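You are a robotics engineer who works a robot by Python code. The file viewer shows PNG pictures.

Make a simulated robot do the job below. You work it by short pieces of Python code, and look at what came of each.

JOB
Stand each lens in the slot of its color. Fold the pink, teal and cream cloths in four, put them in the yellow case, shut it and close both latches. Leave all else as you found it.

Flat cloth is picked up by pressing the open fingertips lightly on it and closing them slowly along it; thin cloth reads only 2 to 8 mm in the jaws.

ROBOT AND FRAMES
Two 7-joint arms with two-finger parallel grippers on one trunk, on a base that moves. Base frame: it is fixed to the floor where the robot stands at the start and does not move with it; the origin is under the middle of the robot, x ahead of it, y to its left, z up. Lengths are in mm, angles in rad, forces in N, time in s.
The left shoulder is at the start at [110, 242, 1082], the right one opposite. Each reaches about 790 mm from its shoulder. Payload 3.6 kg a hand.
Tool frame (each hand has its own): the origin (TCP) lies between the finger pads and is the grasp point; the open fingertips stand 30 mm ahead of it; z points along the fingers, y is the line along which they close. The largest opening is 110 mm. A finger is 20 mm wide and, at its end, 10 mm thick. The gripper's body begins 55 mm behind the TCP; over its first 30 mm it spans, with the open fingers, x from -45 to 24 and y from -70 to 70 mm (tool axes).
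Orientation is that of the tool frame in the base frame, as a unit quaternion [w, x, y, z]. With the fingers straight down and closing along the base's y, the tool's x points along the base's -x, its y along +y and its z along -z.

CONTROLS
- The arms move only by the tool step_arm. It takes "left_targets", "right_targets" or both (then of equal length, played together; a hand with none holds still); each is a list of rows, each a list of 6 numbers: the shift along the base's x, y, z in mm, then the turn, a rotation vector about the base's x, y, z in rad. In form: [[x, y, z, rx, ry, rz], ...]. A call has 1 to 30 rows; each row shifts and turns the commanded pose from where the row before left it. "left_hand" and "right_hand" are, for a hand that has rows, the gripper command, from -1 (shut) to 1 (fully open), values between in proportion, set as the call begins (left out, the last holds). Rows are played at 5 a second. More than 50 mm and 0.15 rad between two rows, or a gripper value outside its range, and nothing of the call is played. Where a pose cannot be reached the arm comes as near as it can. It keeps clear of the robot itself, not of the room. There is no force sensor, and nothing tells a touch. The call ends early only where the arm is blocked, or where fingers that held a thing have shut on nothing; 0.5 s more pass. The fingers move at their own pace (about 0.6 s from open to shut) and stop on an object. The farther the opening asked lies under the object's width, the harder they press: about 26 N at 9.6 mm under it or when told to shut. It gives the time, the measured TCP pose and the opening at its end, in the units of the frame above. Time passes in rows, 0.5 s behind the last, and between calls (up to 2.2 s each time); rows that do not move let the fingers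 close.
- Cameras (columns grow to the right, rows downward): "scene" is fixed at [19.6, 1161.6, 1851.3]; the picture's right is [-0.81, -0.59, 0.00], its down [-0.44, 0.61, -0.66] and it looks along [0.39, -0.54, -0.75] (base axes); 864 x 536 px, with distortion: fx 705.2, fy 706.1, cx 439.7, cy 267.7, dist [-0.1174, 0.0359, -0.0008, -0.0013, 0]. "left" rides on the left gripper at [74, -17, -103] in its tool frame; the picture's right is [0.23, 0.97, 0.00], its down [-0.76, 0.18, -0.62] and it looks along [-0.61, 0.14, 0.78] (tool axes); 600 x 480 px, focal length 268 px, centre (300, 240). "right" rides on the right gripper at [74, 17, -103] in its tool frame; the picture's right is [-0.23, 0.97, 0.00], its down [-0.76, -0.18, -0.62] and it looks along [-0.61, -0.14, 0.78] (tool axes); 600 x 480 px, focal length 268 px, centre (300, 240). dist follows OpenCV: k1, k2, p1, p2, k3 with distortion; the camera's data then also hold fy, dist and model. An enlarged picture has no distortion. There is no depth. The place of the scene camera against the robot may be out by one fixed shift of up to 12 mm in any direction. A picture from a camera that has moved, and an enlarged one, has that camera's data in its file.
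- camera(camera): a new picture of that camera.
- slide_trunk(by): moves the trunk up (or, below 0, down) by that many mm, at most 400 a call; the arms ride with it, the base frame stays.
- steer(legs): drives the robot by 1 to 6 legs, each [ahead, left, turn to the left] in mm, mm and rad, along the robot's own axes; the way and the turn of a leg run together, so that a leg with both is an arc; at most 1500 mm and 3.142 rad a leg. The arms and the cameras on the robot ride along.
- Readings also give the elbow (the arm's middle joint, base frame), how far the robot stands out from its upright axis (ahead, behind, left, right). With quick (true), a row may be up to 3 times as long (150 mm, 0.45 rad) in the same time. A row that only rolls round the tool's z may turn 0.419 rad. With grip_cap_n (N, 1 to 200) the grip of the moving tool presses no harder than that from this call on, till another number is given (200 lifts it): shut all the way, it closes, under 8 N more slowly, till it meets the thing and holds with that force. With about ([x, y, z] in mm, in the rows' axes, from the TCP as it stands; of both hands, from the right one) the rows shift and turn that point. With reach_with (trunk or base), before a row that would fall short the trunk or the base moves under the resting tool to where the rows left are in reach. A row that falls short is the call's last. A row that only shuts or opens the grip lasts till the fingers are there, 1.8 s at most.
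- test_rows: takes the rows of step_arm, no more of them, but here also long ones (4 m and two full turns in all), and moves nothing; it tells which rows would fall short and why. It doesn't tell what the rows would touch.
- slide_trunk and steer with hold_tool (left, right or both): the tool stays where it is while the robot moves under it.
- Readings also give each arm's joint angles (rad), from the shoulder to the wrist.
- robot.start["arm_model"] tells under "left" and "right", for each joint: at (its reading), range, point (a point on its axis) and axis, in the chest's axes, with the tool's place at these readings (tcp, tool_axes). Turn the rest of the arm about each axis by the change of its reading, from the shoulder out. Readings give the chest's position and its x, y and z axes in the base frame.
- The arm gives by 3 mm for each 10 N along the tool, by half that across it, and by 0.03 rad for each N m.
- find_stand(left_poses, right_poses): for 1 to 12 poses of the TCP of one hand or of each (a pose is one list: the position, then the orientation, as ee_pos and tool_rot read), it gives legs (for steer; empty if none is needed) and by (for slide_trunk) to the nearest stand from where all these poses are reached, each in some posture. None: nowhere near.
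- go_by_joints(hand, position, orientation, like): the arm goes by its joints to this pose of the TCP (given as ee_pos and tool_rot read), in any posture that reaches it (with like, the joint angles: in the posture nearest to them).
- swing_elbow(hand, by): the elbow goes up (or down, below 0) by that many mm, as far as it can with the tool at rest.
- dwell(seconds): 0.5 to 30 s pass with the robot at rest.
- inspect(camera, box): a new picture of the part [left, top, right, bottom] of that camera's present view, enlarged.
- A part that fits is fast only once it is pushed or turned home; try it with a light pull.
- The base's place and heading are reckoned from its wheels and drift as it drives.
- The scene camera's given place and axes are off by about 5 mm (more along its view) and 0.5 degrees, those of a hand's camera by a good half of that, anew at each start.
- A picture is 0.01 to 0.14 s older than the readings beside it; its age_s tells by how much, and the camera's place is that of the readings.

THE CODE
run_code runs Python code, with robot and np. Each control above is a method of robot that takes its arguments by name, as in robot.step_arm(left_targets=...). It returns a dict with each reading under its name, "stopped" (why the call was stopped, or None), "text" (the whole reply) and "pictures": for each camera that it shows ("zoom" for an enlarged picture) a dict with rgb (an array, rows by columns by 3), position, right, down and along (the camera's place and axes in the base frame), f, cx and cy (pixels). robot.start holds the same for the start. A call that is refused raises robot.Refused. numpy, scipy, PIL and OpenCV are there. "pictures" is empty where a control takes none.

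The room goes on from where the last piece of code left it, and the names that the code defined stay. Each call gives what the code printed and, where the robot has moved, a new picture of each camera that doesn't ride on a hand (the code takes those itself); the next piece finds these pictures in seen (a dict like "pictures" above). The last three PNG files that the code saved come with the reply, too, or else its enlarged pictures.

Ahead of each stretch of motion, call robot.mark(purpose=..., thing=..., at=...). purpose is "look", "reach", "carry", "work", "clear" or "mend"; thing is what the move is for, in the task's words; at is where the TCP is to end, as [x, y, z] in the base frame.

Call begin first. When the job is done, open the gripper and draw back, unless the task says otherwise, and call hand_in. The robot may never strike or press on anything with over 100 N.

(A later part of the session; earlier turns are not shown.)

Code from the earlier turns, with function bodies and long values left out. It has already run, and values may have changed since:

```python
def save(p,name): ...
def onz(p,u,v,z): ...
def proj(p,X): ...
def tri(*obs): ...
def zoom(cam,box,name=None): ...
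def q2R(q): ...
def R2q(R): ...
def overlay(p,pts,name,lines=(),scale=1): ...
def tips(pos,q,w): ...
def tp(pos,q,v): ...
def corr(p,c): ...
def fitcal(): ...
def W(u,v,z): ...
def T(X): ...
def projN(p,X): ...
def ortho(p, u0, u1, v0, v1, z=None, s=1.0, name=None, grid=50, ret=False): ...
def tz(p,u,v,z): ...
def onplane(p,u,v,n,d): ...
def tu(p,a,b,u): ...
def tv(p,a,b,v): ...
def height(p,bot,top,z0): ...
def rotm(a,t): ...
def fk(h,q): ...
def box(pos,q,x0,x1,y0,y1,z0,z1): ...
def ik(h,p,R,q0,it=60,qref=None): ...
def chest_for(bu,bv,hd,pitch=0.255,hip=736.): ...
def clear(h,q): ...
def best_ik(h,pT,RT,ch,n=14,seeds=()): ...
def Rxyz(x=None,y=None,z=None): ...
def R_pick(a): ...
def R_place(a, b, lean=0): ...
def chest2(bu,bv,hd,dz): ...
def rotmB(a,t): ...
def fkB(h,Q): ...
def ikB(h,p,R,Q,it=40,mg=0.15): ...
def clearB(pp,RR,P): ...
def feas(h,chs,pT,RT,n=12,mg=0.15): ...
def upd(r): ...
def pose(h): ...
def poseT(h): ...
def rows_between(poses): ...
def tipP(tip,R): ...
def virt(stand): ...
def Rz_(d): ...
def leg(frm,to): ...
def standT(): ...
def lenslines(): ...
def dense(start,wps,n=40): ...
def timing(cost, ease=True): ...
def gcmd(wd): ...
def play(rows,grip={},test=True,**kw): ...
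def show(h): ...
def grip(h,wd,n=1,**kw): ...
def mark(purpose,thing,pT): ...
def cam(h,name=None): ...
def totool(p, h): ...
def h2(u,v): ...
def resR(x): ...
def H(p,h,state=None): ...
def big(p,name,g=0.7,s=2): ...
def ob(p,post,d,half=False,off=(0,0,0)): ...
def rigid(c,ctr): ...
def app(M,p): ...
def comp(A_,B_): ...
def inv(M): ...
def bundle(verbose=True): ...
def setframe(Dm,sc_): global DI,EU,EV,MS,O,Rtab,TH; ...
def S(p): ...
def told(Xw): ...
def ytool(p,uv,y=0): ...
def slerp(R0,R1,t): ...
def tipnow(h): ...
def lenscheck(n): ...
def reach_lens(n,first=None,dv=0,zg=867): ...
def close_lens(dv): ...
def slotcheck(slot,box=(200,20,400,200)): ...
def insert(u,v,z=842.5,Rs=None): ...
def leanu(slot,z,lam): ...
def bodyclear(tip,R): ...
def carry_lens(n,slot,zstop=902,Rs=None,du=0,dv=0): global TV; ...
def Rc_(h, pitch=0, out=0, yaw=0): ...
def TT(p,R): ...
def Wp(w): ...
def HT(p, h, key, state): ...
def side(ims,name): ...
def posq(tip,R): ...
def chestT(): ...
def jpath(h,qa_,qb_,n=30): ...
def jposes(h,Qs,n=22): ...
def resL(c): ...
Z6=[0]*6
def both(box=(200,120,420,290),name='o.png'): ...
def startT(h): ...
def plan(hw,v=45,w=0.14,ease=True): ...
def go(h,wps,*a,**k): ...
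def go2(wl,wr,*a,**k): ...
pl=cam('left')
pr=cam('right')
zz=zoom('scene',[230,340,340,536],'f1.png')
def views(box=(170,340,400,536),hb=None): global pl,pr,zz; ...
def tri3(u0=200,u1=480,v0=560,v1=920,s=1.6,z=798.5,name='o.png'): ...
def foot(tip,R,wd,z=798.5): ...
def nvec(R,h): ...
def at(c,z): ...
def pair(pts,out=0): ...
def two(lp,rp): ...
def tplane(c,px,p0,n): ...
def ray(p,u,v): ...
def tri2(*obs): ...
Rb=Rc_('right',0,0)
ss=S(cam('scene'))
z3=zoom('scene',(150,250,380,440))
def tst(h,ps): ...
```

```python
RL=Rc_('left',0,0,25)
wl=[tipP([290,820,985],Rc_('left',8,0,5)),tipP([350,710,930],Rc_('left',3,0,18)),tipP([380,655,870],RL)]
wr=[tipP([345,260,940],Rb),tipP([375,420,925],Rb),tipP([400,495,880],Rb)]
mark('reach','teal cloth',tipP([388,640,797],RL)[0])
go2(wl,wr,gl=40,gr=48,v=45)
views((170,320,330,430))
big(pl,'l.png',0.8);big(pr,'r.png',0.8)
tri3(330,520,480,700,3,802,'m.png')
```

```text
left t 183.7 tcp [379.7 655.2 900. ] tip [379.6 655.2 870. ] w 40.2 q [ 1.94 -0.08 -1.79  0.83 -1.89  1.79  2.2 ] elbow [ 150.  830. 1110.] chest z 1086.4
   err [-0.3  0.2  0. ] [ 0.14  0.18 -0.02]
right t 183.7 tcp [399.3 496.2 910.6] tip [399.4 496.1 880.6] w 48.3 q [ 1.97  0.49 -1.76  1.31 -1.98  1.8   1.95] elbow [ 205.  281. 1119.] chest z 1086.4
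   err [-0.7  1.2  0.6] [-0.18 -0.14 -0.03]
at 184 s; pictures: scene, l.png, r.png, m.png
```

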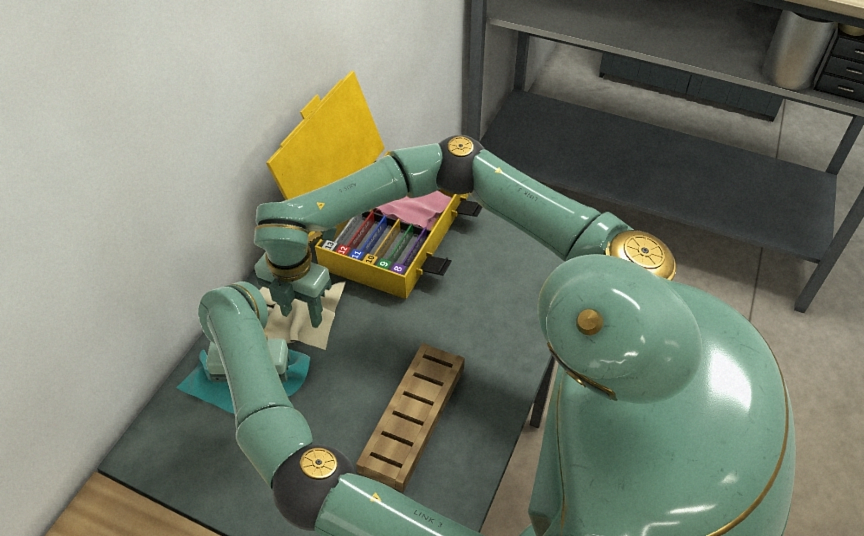

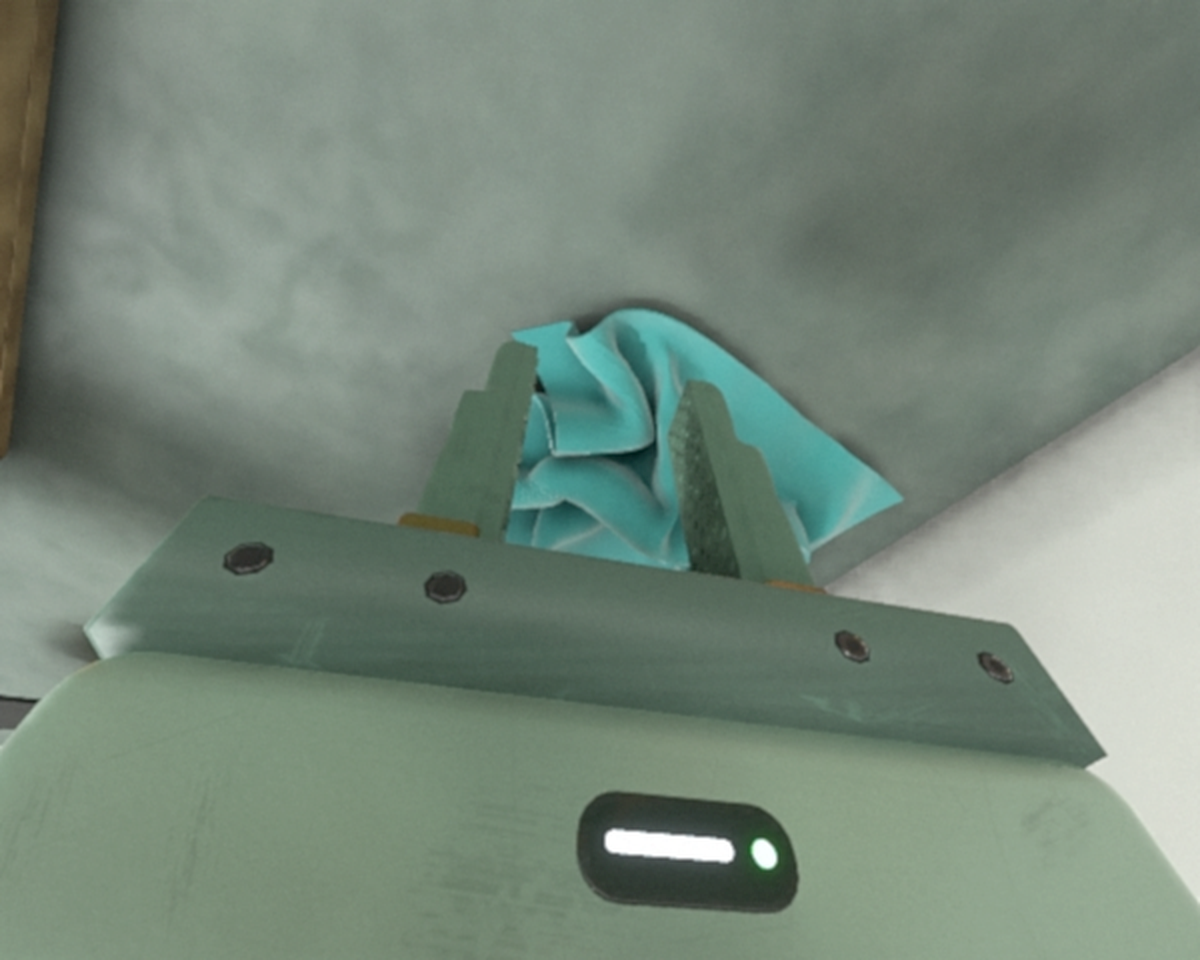

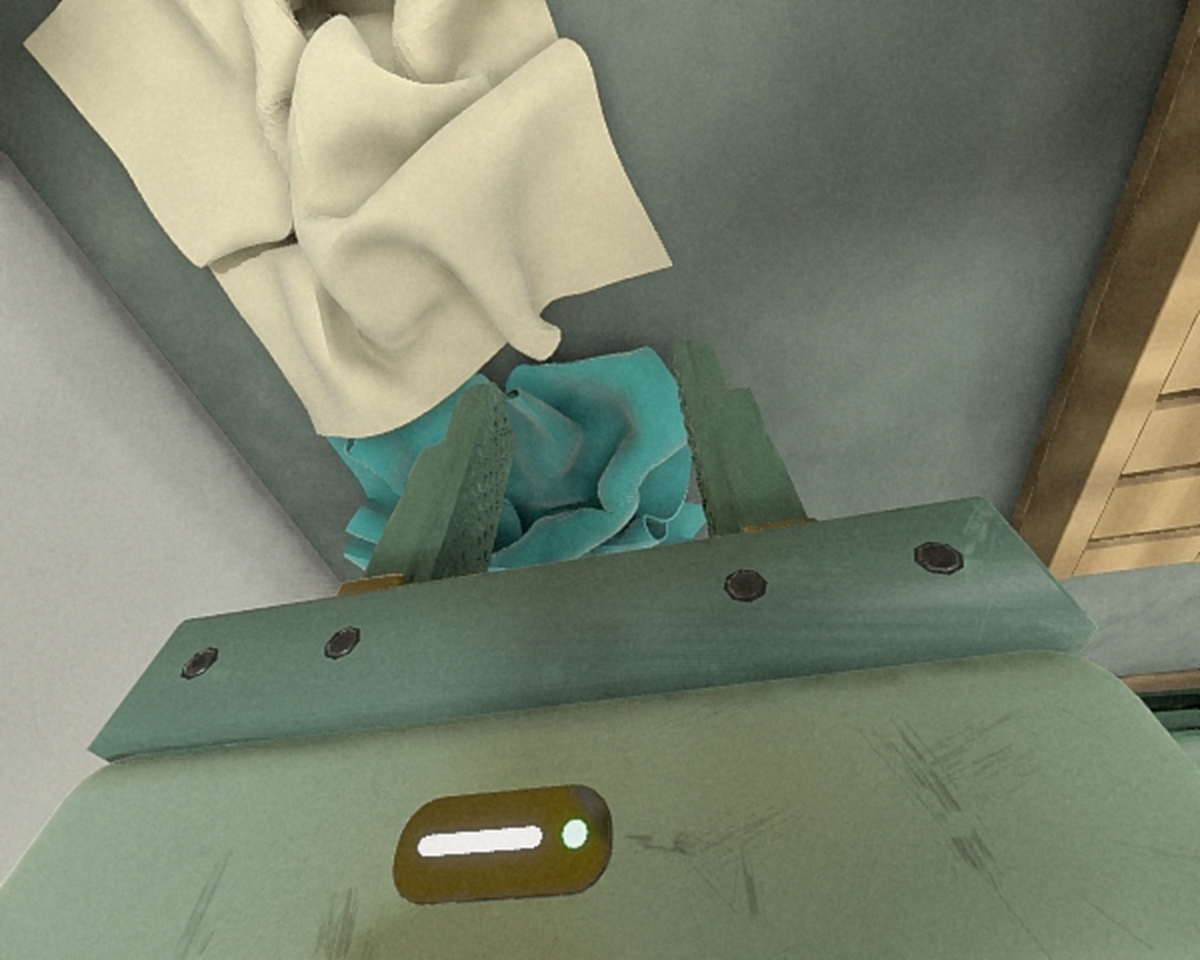

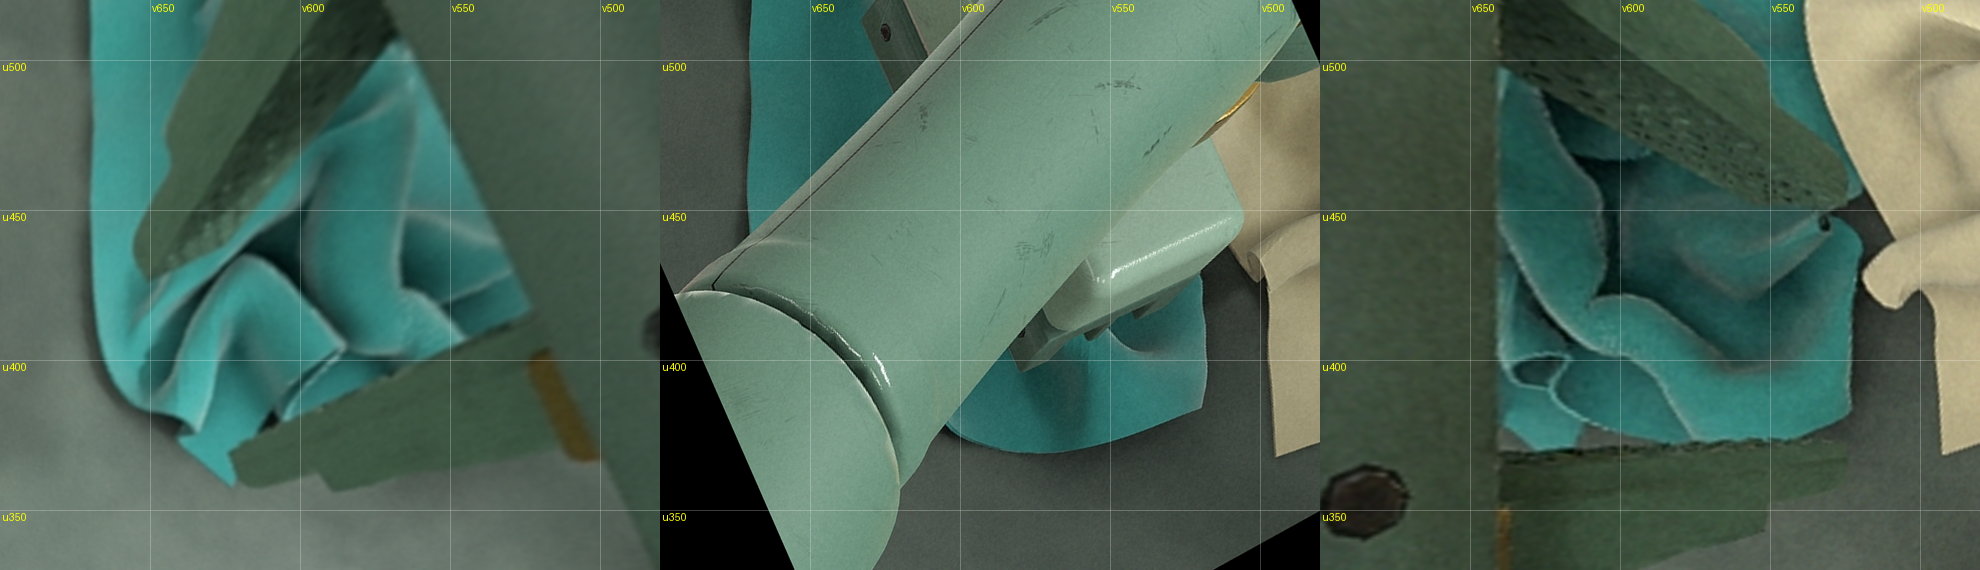

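```python
def pinch(hs):
    kw={}
    for h in hs: kw[h+'_targets']=[Z6]*4; kw[h+'_hand']=-1
    r_=robot.step_arm(grip_cap_n=7.5,**kw); upd(r_)
    for h in hs: kw[h+'_targets']=[Z6]*2
    r_=robot.step_arm(grip_cap_n=22,**kw); upd(r_)
    for h in hs: show(h)
RL=Rc_('left',0,0,48)
go('left',[tipP([383,641,830],RL),tipP([383.5,639,796.3],RL)],grip=35,v=22)
big(cam('left'),'c1.png',0.8)
pinch(['left'])
views((170,320,330,430))
big(pl,'l.png',0.8);big(pr,'r.png',0.8)
big(pl,'l.png',0.8)
```

```text
left t 185.3 tcp [384.  639.6 828.4] tip [384.1 639.6 798.4] w 35.1 q [ 1.78 -0.17 -1.79  0.69 -1.94  1.68  2.62] elbow [ 149.  804. 1062.] chest z 1086.5
   err [0.5 0.6 2.1] [-0.15 -0.05  0.19]
left t 188.7 tcp [384.2 639.  828. ] tip [384.2 638.9 798. ] w 2.7 q [ 1.78 -0.17 -1.79  0.69 -1.94  1.68  2.62] elbow [ 149.  804. 1062.] chest z 1086.4
at 189 s; pictures: scene, f1.png, r.png, l.png
```

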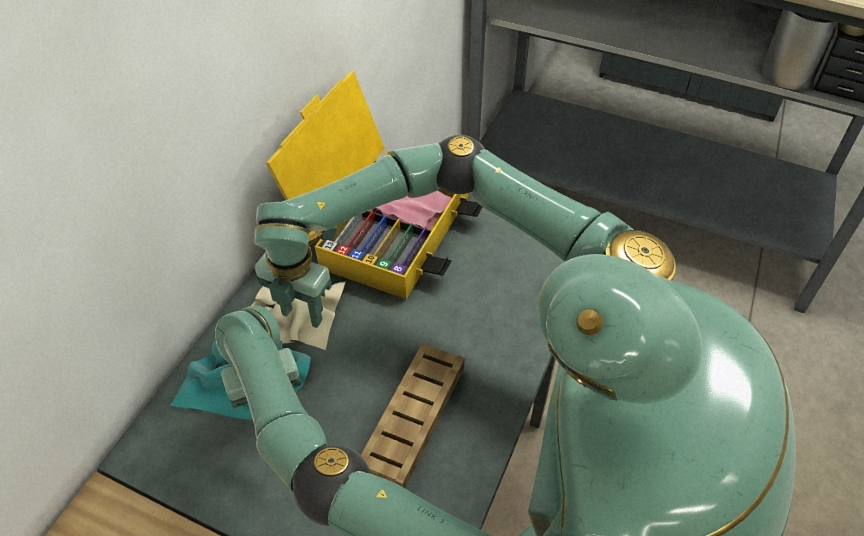

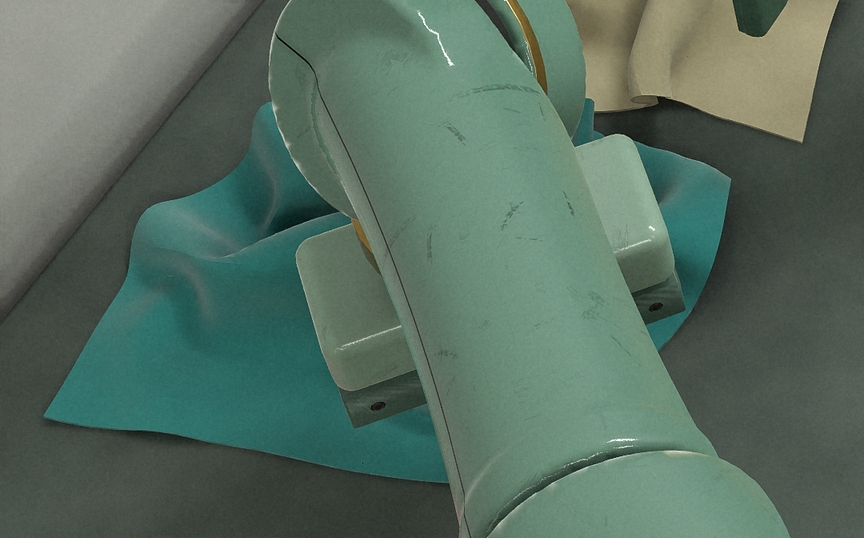

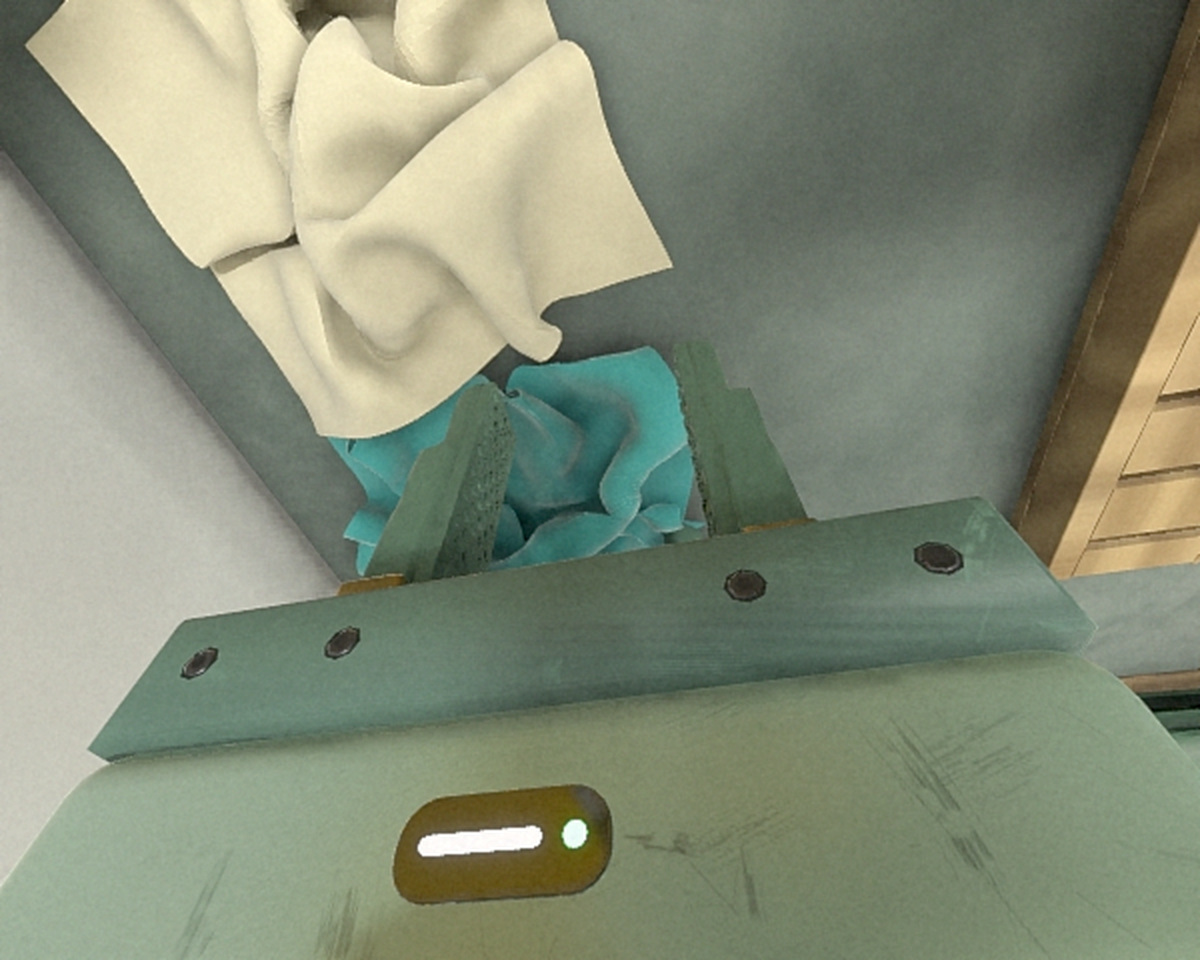

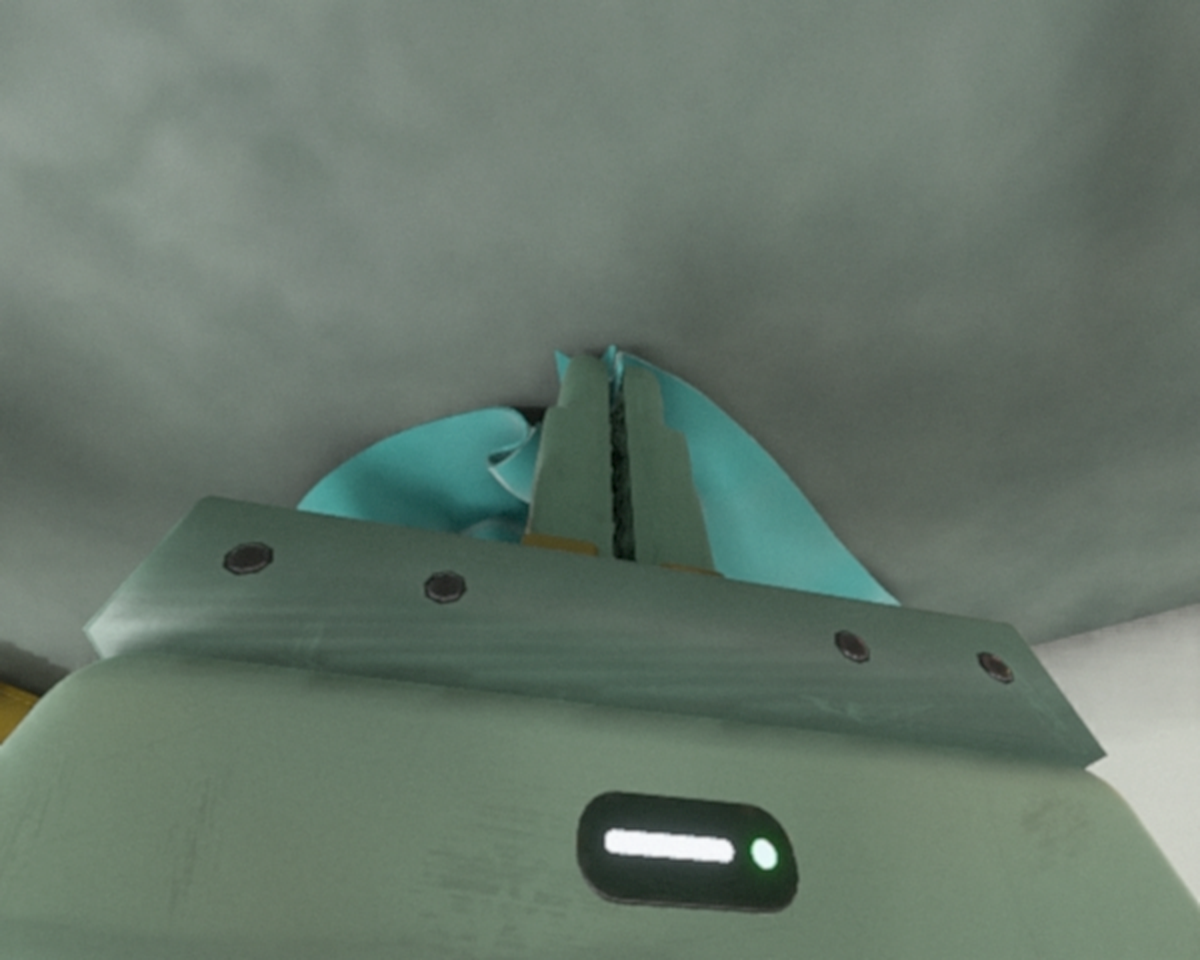

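```python
RL0=Rc_('left',0,0,0)
mark('work','teal cloth',tipP([368,712,825],RL0)[0])
wl=[tipP([380,655,820],Rc_('left',0,0,36)),tipP([368,712,825],Rc_('left',0,0,5))]
wr=[tipP([402,502,870],Rb),tipP([408,532,840],Rb)]
go2(wl,wr,v=22)
views((170,320,330,430))
big(pl,'l.png',0.8);big(pr,'r.png',0.8)
tri3(330,520,480,740,2.6,802,'m.png')
```

```text
left t 190.6 tcp [368.9 712.3 855.3] tip [368.9 712.2 825.3] w 2.7 q [ 1.89  0.12 -1.83  1.07 -1.89  1.66  1.95] elbow [ 147.  894. 1094.] chest z 1086.3
   err [0.9 0.3 0.3] [-0.24  0.1   0.12]
right t 190.6 tcp [409.1 532.  870.1] tip [409.1 532.1 840.1] w 48.3 q [ 1.88  0.37 -1.75  1.18 -1.99  1.74  1.97] elbow [ 215.  318. 1093.] chest z 1086.3
   err [ 1.1 -0.   0.1] [ 0.34  0.12 -0.03]
at 191 s; pictures: scene, f1.png, l.png, r.png
```

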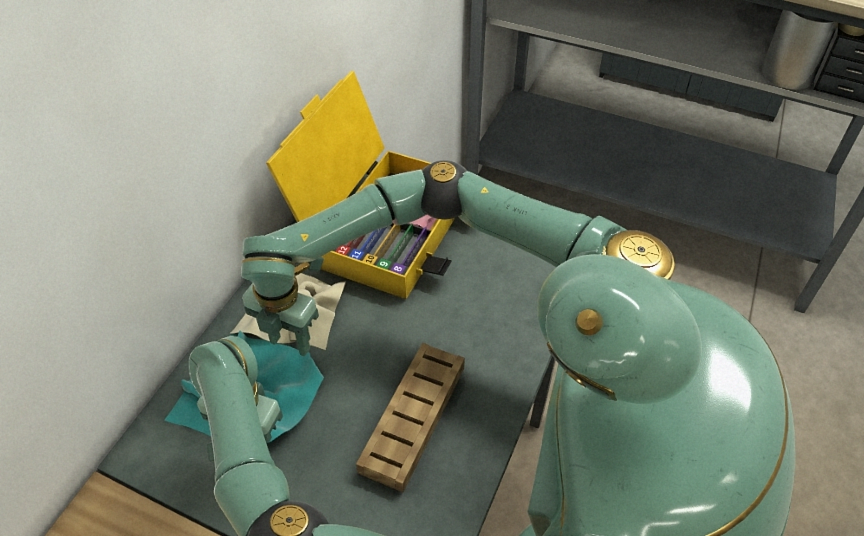

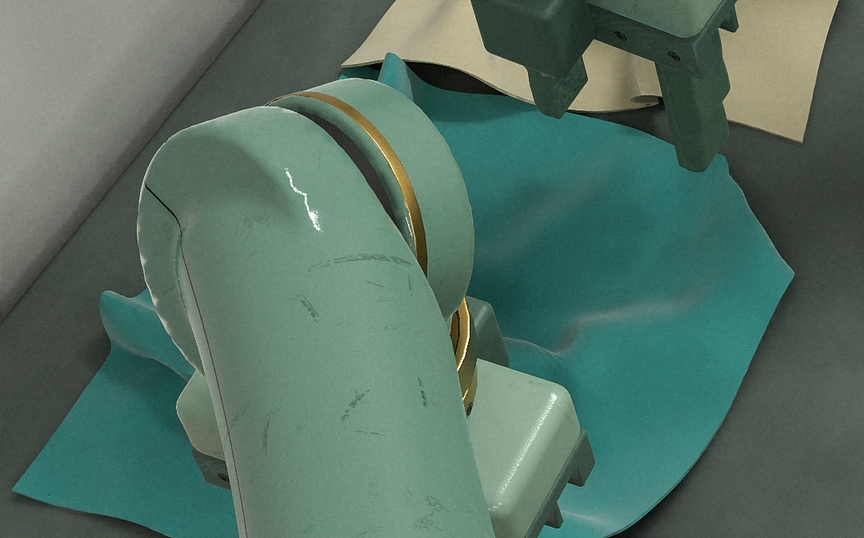

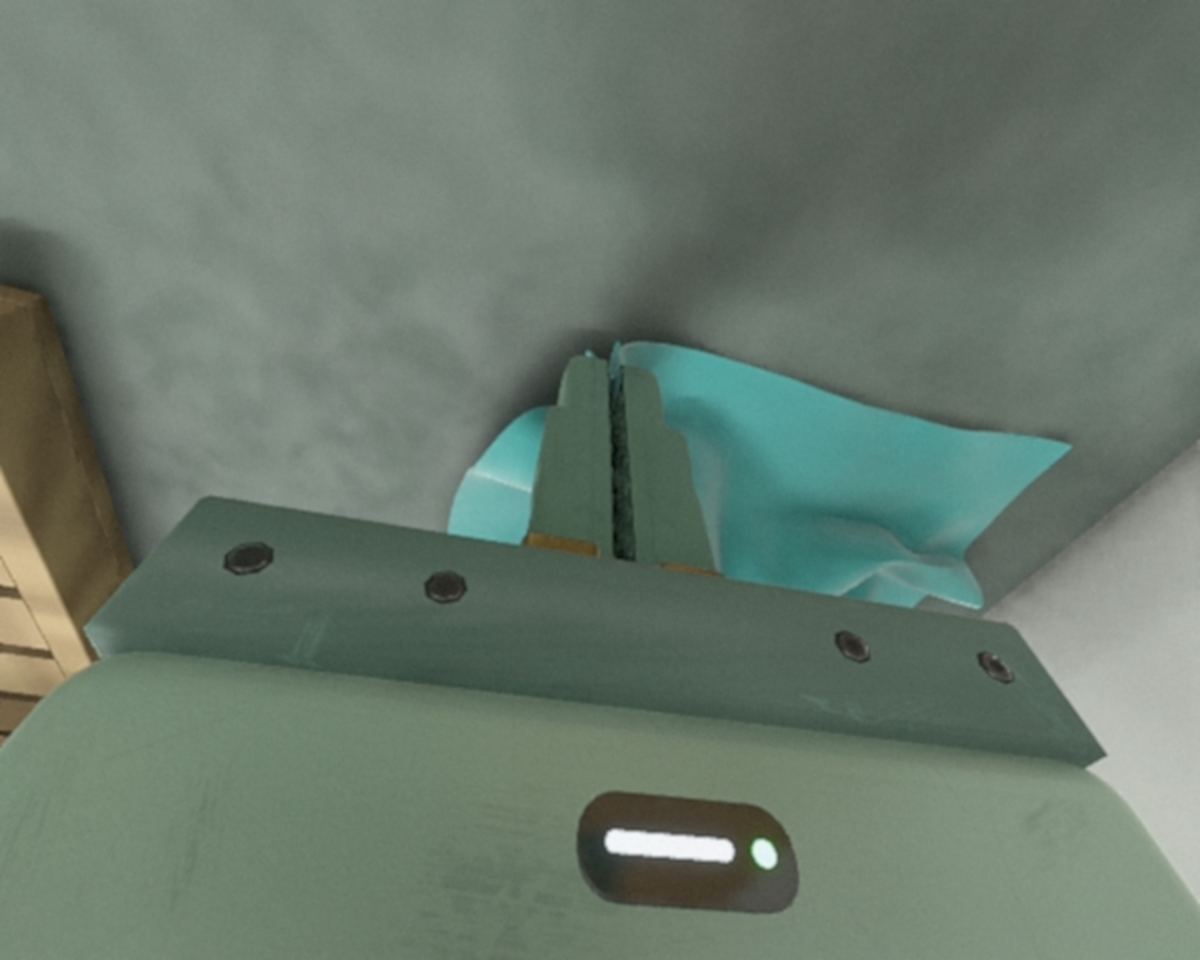

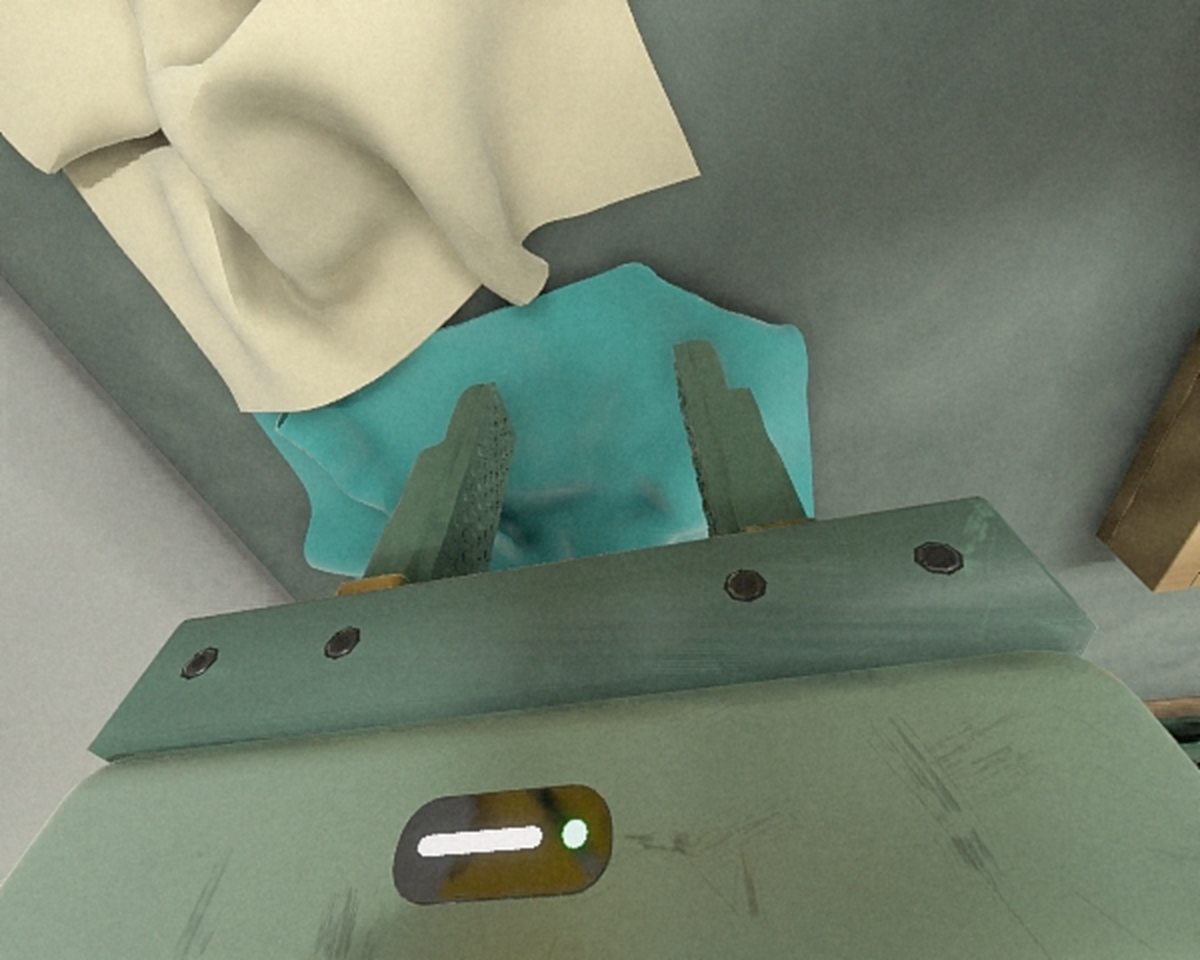

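```python
views((160,320,340,450))
side([ortho(S(zz),300,580,480,740,z=801,s=3,grid=20,ret=True),ortho(H(pr,'right'),300,580,480,740,z=801,s=3,grid=20,ret=True)],'m2.png')
print(tri2((S(zz),(0,0)),(H(pr,'right'),h2(800,328))) if False else '')
zz1=zoom('scene',(170,320,330,430))
print(tri2((S(zz1),(794,272)),(H(pr,'right'),h2(800,328))), tri2((S(zz1),(722,153)),(H(pr,'right'),h2(637,262))))
```

```text
Traceback (most recent call last):
  File "code113", line 2, in <module>
    side([ortho(S(zz),300,580,480,740,z=801,s=3,grid=20,ret=True),ortho(H(pr,'right'),300,580,480,740,z=801,s=3,grid=20,ret=True)],'m2.png')
    ~~~~^^^^^^^^^^^^^^^^^^^^^^^^^^^^^^^^^^^^^^^^^^^^^^^^^^^^^^^^^^^^^^^^^^^^^^^^^^^^^^^^^^^^^^^^^^^^^^^^^^^^^^^^^^^^^^^^^^^^^^^^^^^^^^^^^^^^
  File "code56", line 5, in side
    I=Image.new('RGB',(sum(i.width for i in ims),max(i.height for i in ims))); x=0
                       ~~~^^^^^^^^^^^^^^^^^^^^^^
  File "code56", line 5, in <genexpr>
    I=Image.new('RGB',(sum(i.width for i in ims),max(i.height for i in ims))); x=0
                           ^^^^^^^
AttributeError: 'tuple' object has no attribute 'width'
at 191 s; pictures: o.png, f1.png
```

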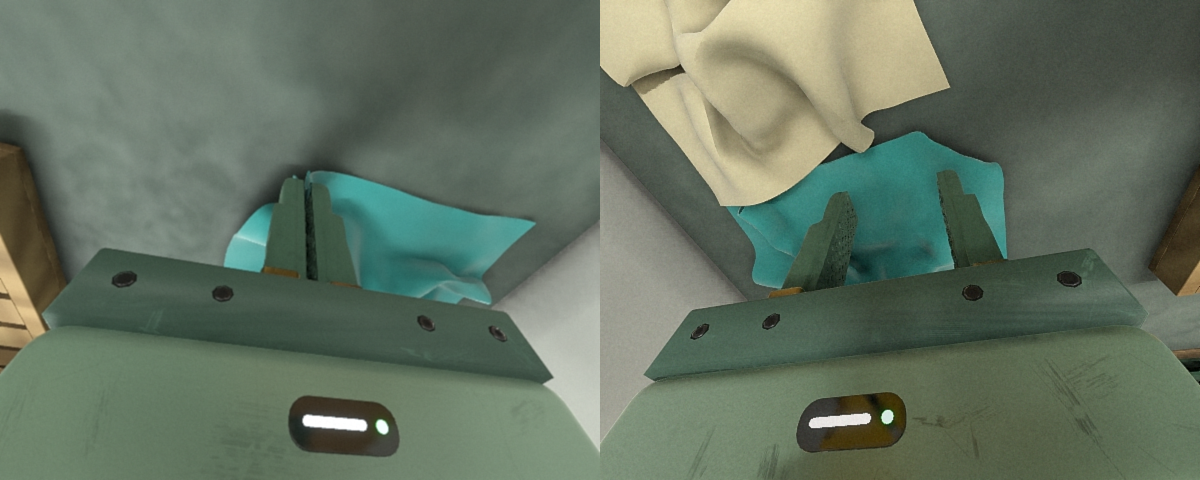

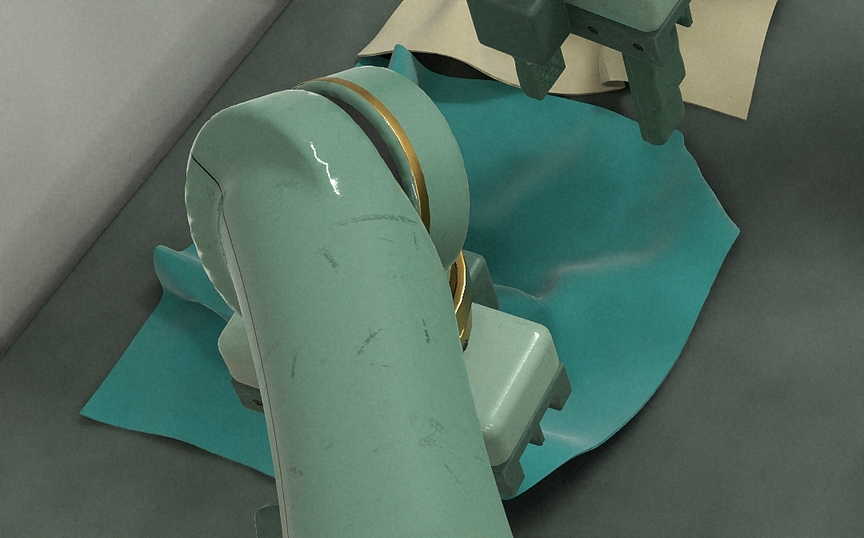

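```python
def maps(cs,u0,u1,v0,v1,s=3,z=801,name='m2.png',grid=20):
    side([ortho(c_,u0,u1,v0,v1,z=z,s=s,grid=grid) for c_ in cs],name)
maps([S(zz),H(pr,'right')],300,580,480,740)
zz1=zoom('scene',(170,320,330,430))
print(tri2((S(zz1),(794,272)),(H(pr,'right'),h2(800,328))), tri2((S(zz1),(722,153)),(H(pr,'right'),h2(637,262))))
z4=zoom('right',(280,110,430,230),'c2.png')
```

```text
(array([341.92, 545.57, 802.55]), [0.1, 0.1]) (array([390.67, 512.31, 804.75]), [0.4, 0.4])
at 191 s; pictures: m2.png, c2.png
```

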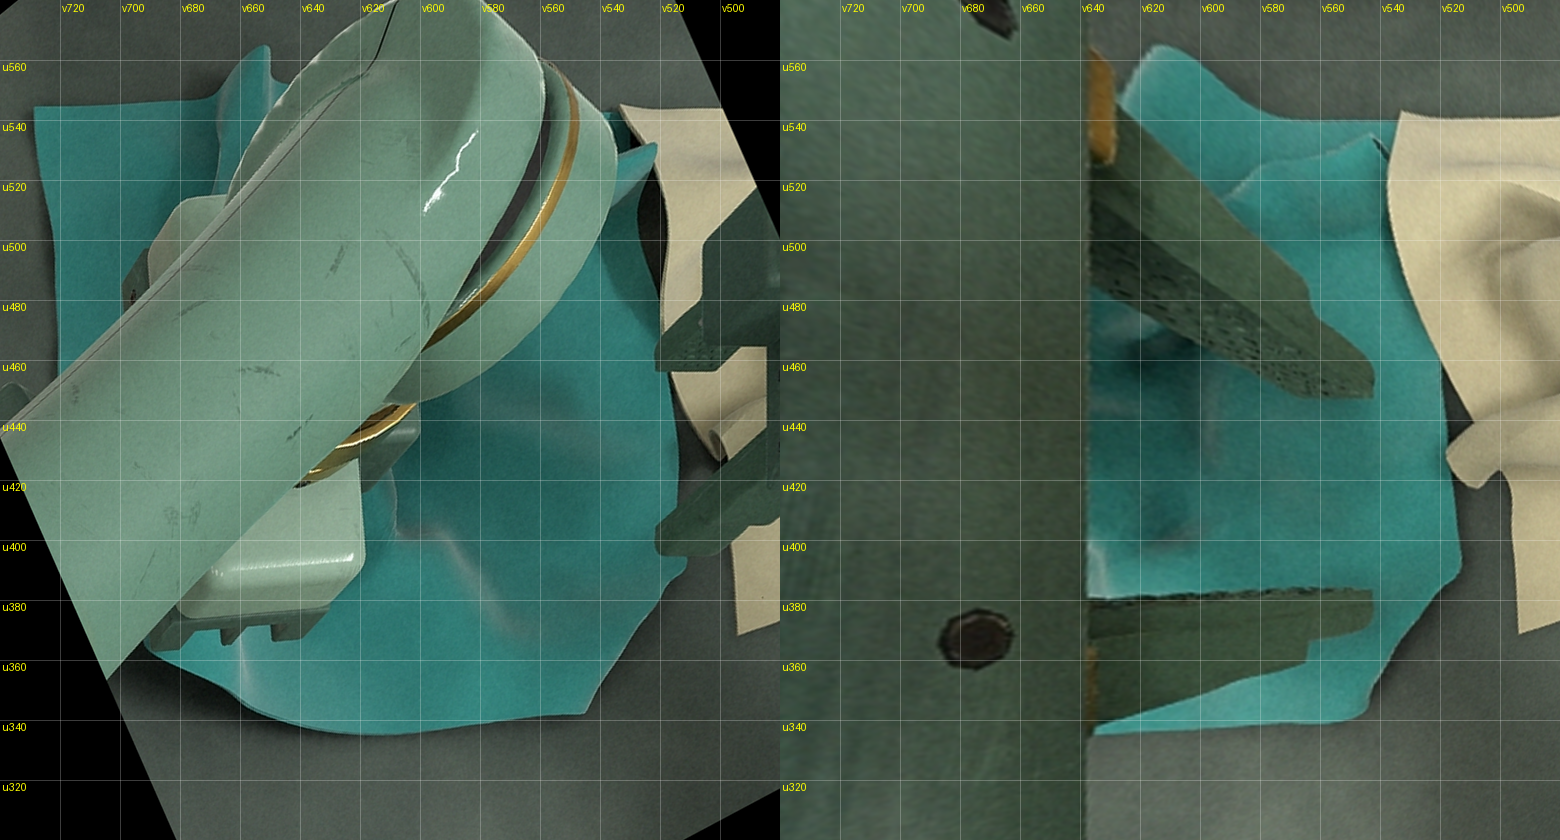

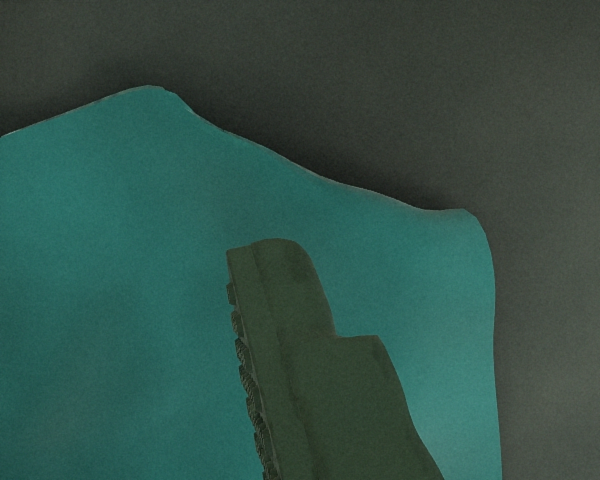

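```python
mark('work','teal cloth',tipP([322,795,812],RL0)[0])
wl=[tipP([350,760,818],RL0),tipP([322,797,812],RL0)]
wr=[tipP([408,560,860],Rb),tipP([405,600,870],Rb)]
go2(wl,wr,v=18)
views((160,320,380,480))
big(pl,'l.png',0.8);big(pr,'r.png',0.8)
maps([H(pl,'left'),S(zz),H(pr,'right')],260,580,520,850,s=2)
```

```text
left t 192.4 tcp [321.9 796.6 841.8] tip [322.  796.7 811.8] w 2.7 q [ 1.91  0.44 -1.86  1.46 -1.94  1.59  1.95] elbow [ 115.  989. 1098.] chest z 1086.3
   err [-0.1 -0.4 -0.2] [ 0.21 -0.27 -0.19]
right t 192.4 tcp [404.2 600.2 899.6] tip [404.2 600.1 869.6] w 48.3 q [ 1.93  0.17 -1.74  1.02 -1.98  1.81  1.98] elbow [ 217.  381. 1108.] chest z 1086.3
   err [-0.8  0.2 -0.4] [-0.16  0.02 -0.1 ]
at 192 s; pictures: scene, l.png, r.png, m2.png
```

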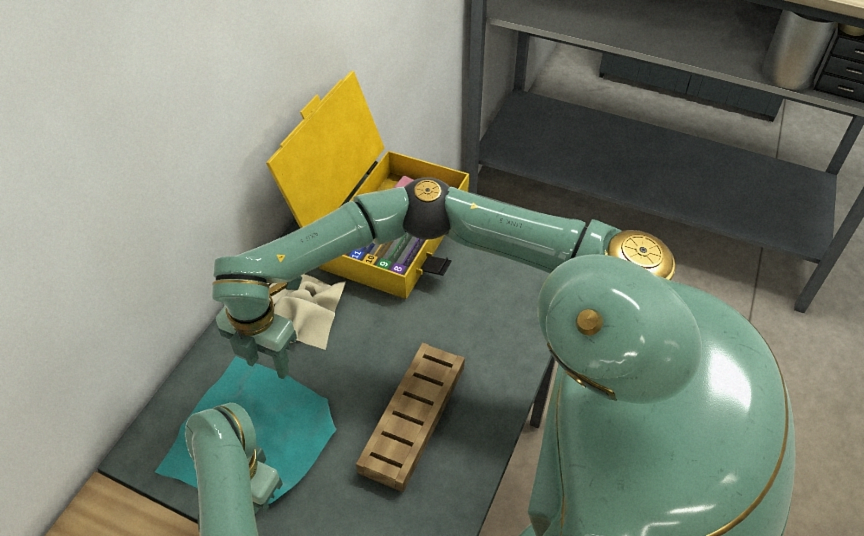

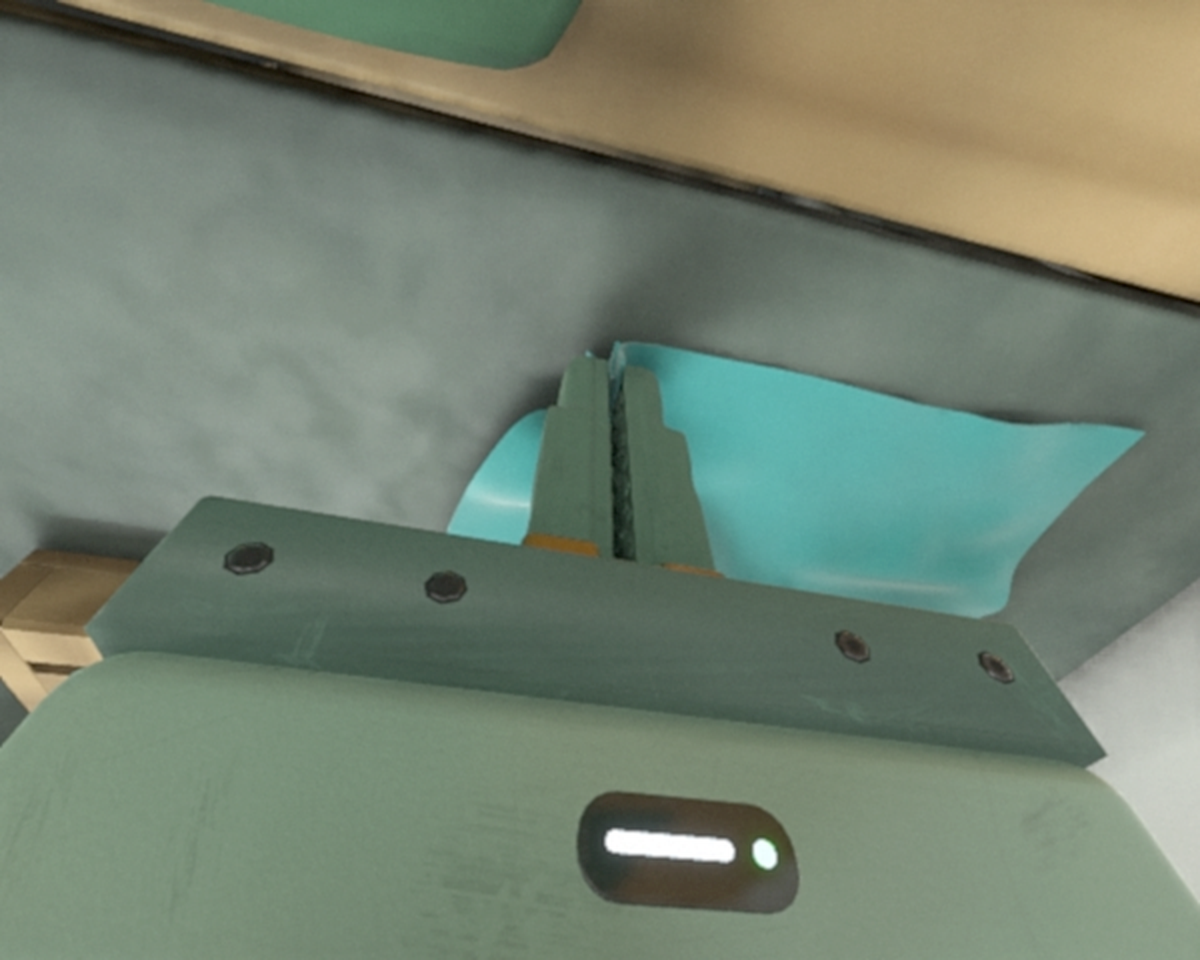

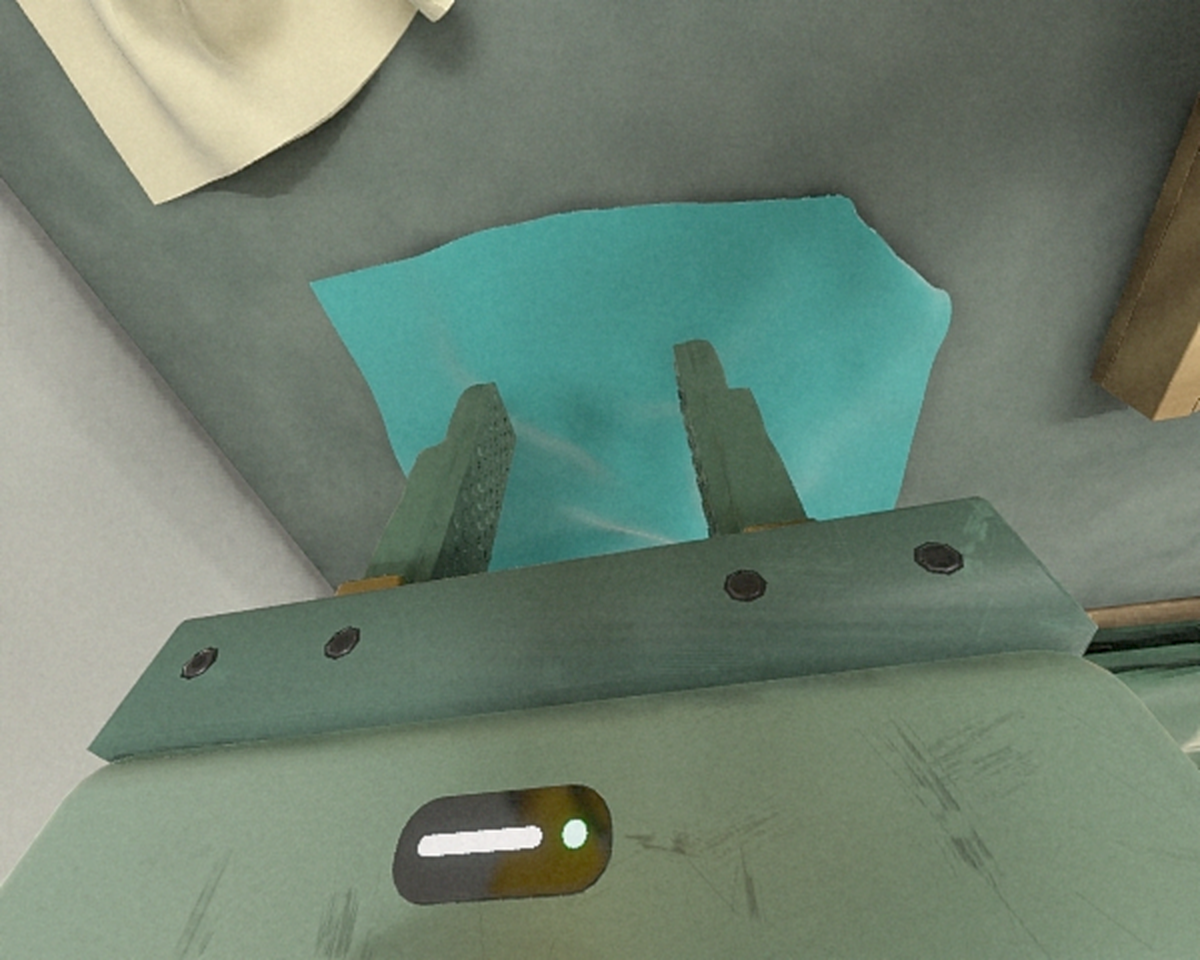

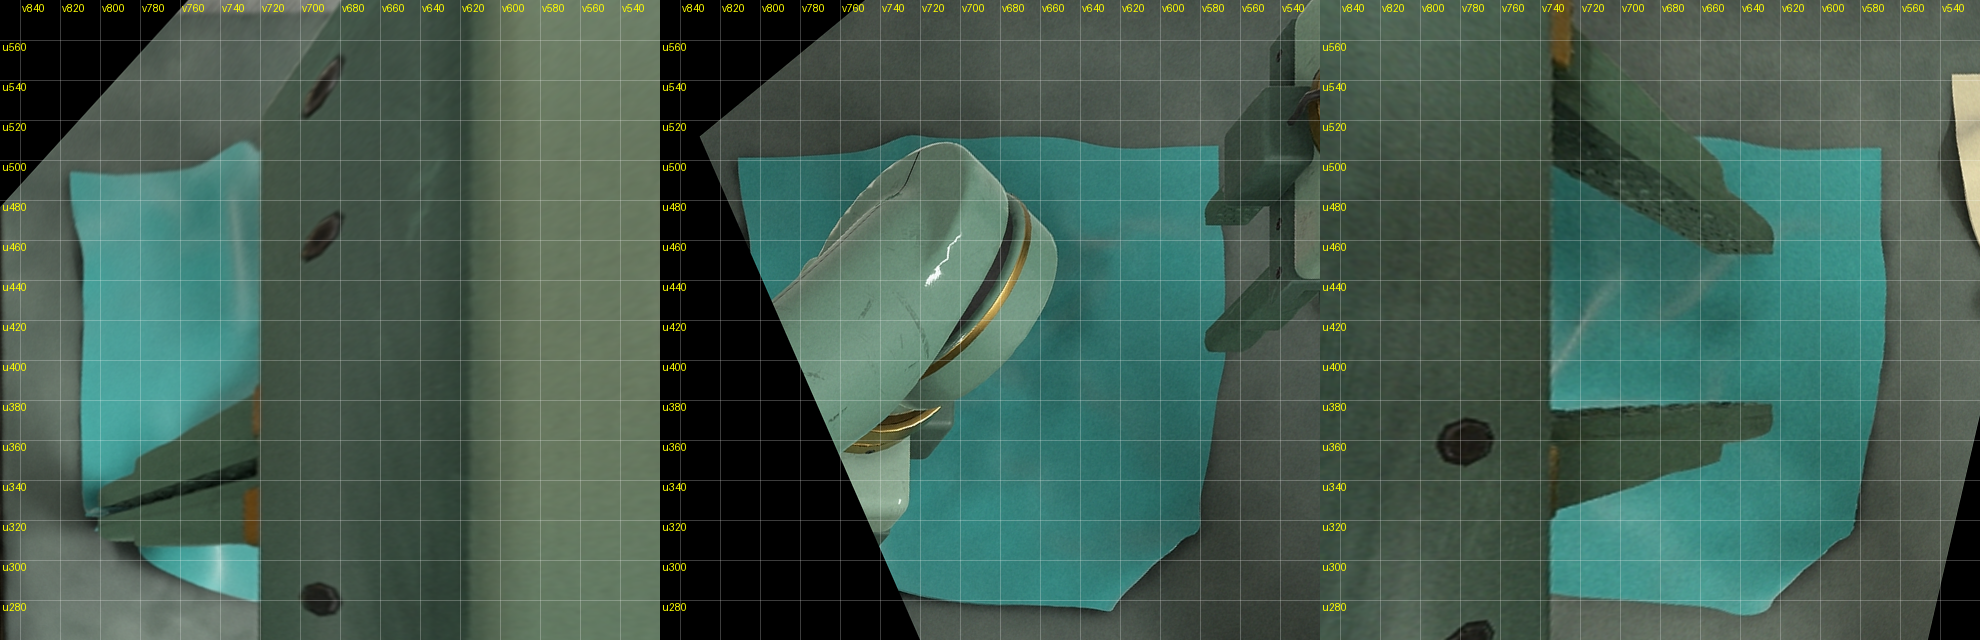

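```python
mark('reach','teal cloth',tipP([375,795,796],RL0)[0])
r_=robot.step_arm(left_targets=[Z6],left_hand=gcmd(48),grip_cap_n=200); upd(r_)
wl=[tipP([325,797,840],RL0),tipP([372,796,848],RL0)]
wr=[tipP([397,592,860],Rb),tipP([387,584,848],Rb)]
go2(wl,wr,v=25)
views((160,320,380,480))
big(pl,'l.png',0.8);big(pr,'r.png',0.8)
maps([H(pl,'left'),S(zz),H(pr,'right')],240,540,550,850,s=2.2)
```

```text
left t 194.8 tcp [372.6 795.3 878.6] tip [372.5 795.4 848.6] w 47.5 q [ 1.95  0.3  -1.85  1.15 -1.87  1.68  1.74] elbow [ 131.  949. 1112.] chest z 1086.3
   err [ 0.6 -0.7  0.6] [0.34 0.12 0.22]
right t 194.8 tcp [387.1 584.2 878.3] tip [387.1 584.1 848.3] w 48.3 q [ 1.89  0.27 -1.74  1.19 -2.    1.76  2.08] elbow [ 218.  351. 1098.] chest z 1086.3
   err [0.1 0.2 0.3] [-0.18 -0.14 -0.1 ]
at 195 s; pictures: scene, l.png, r.png, m2.png
```

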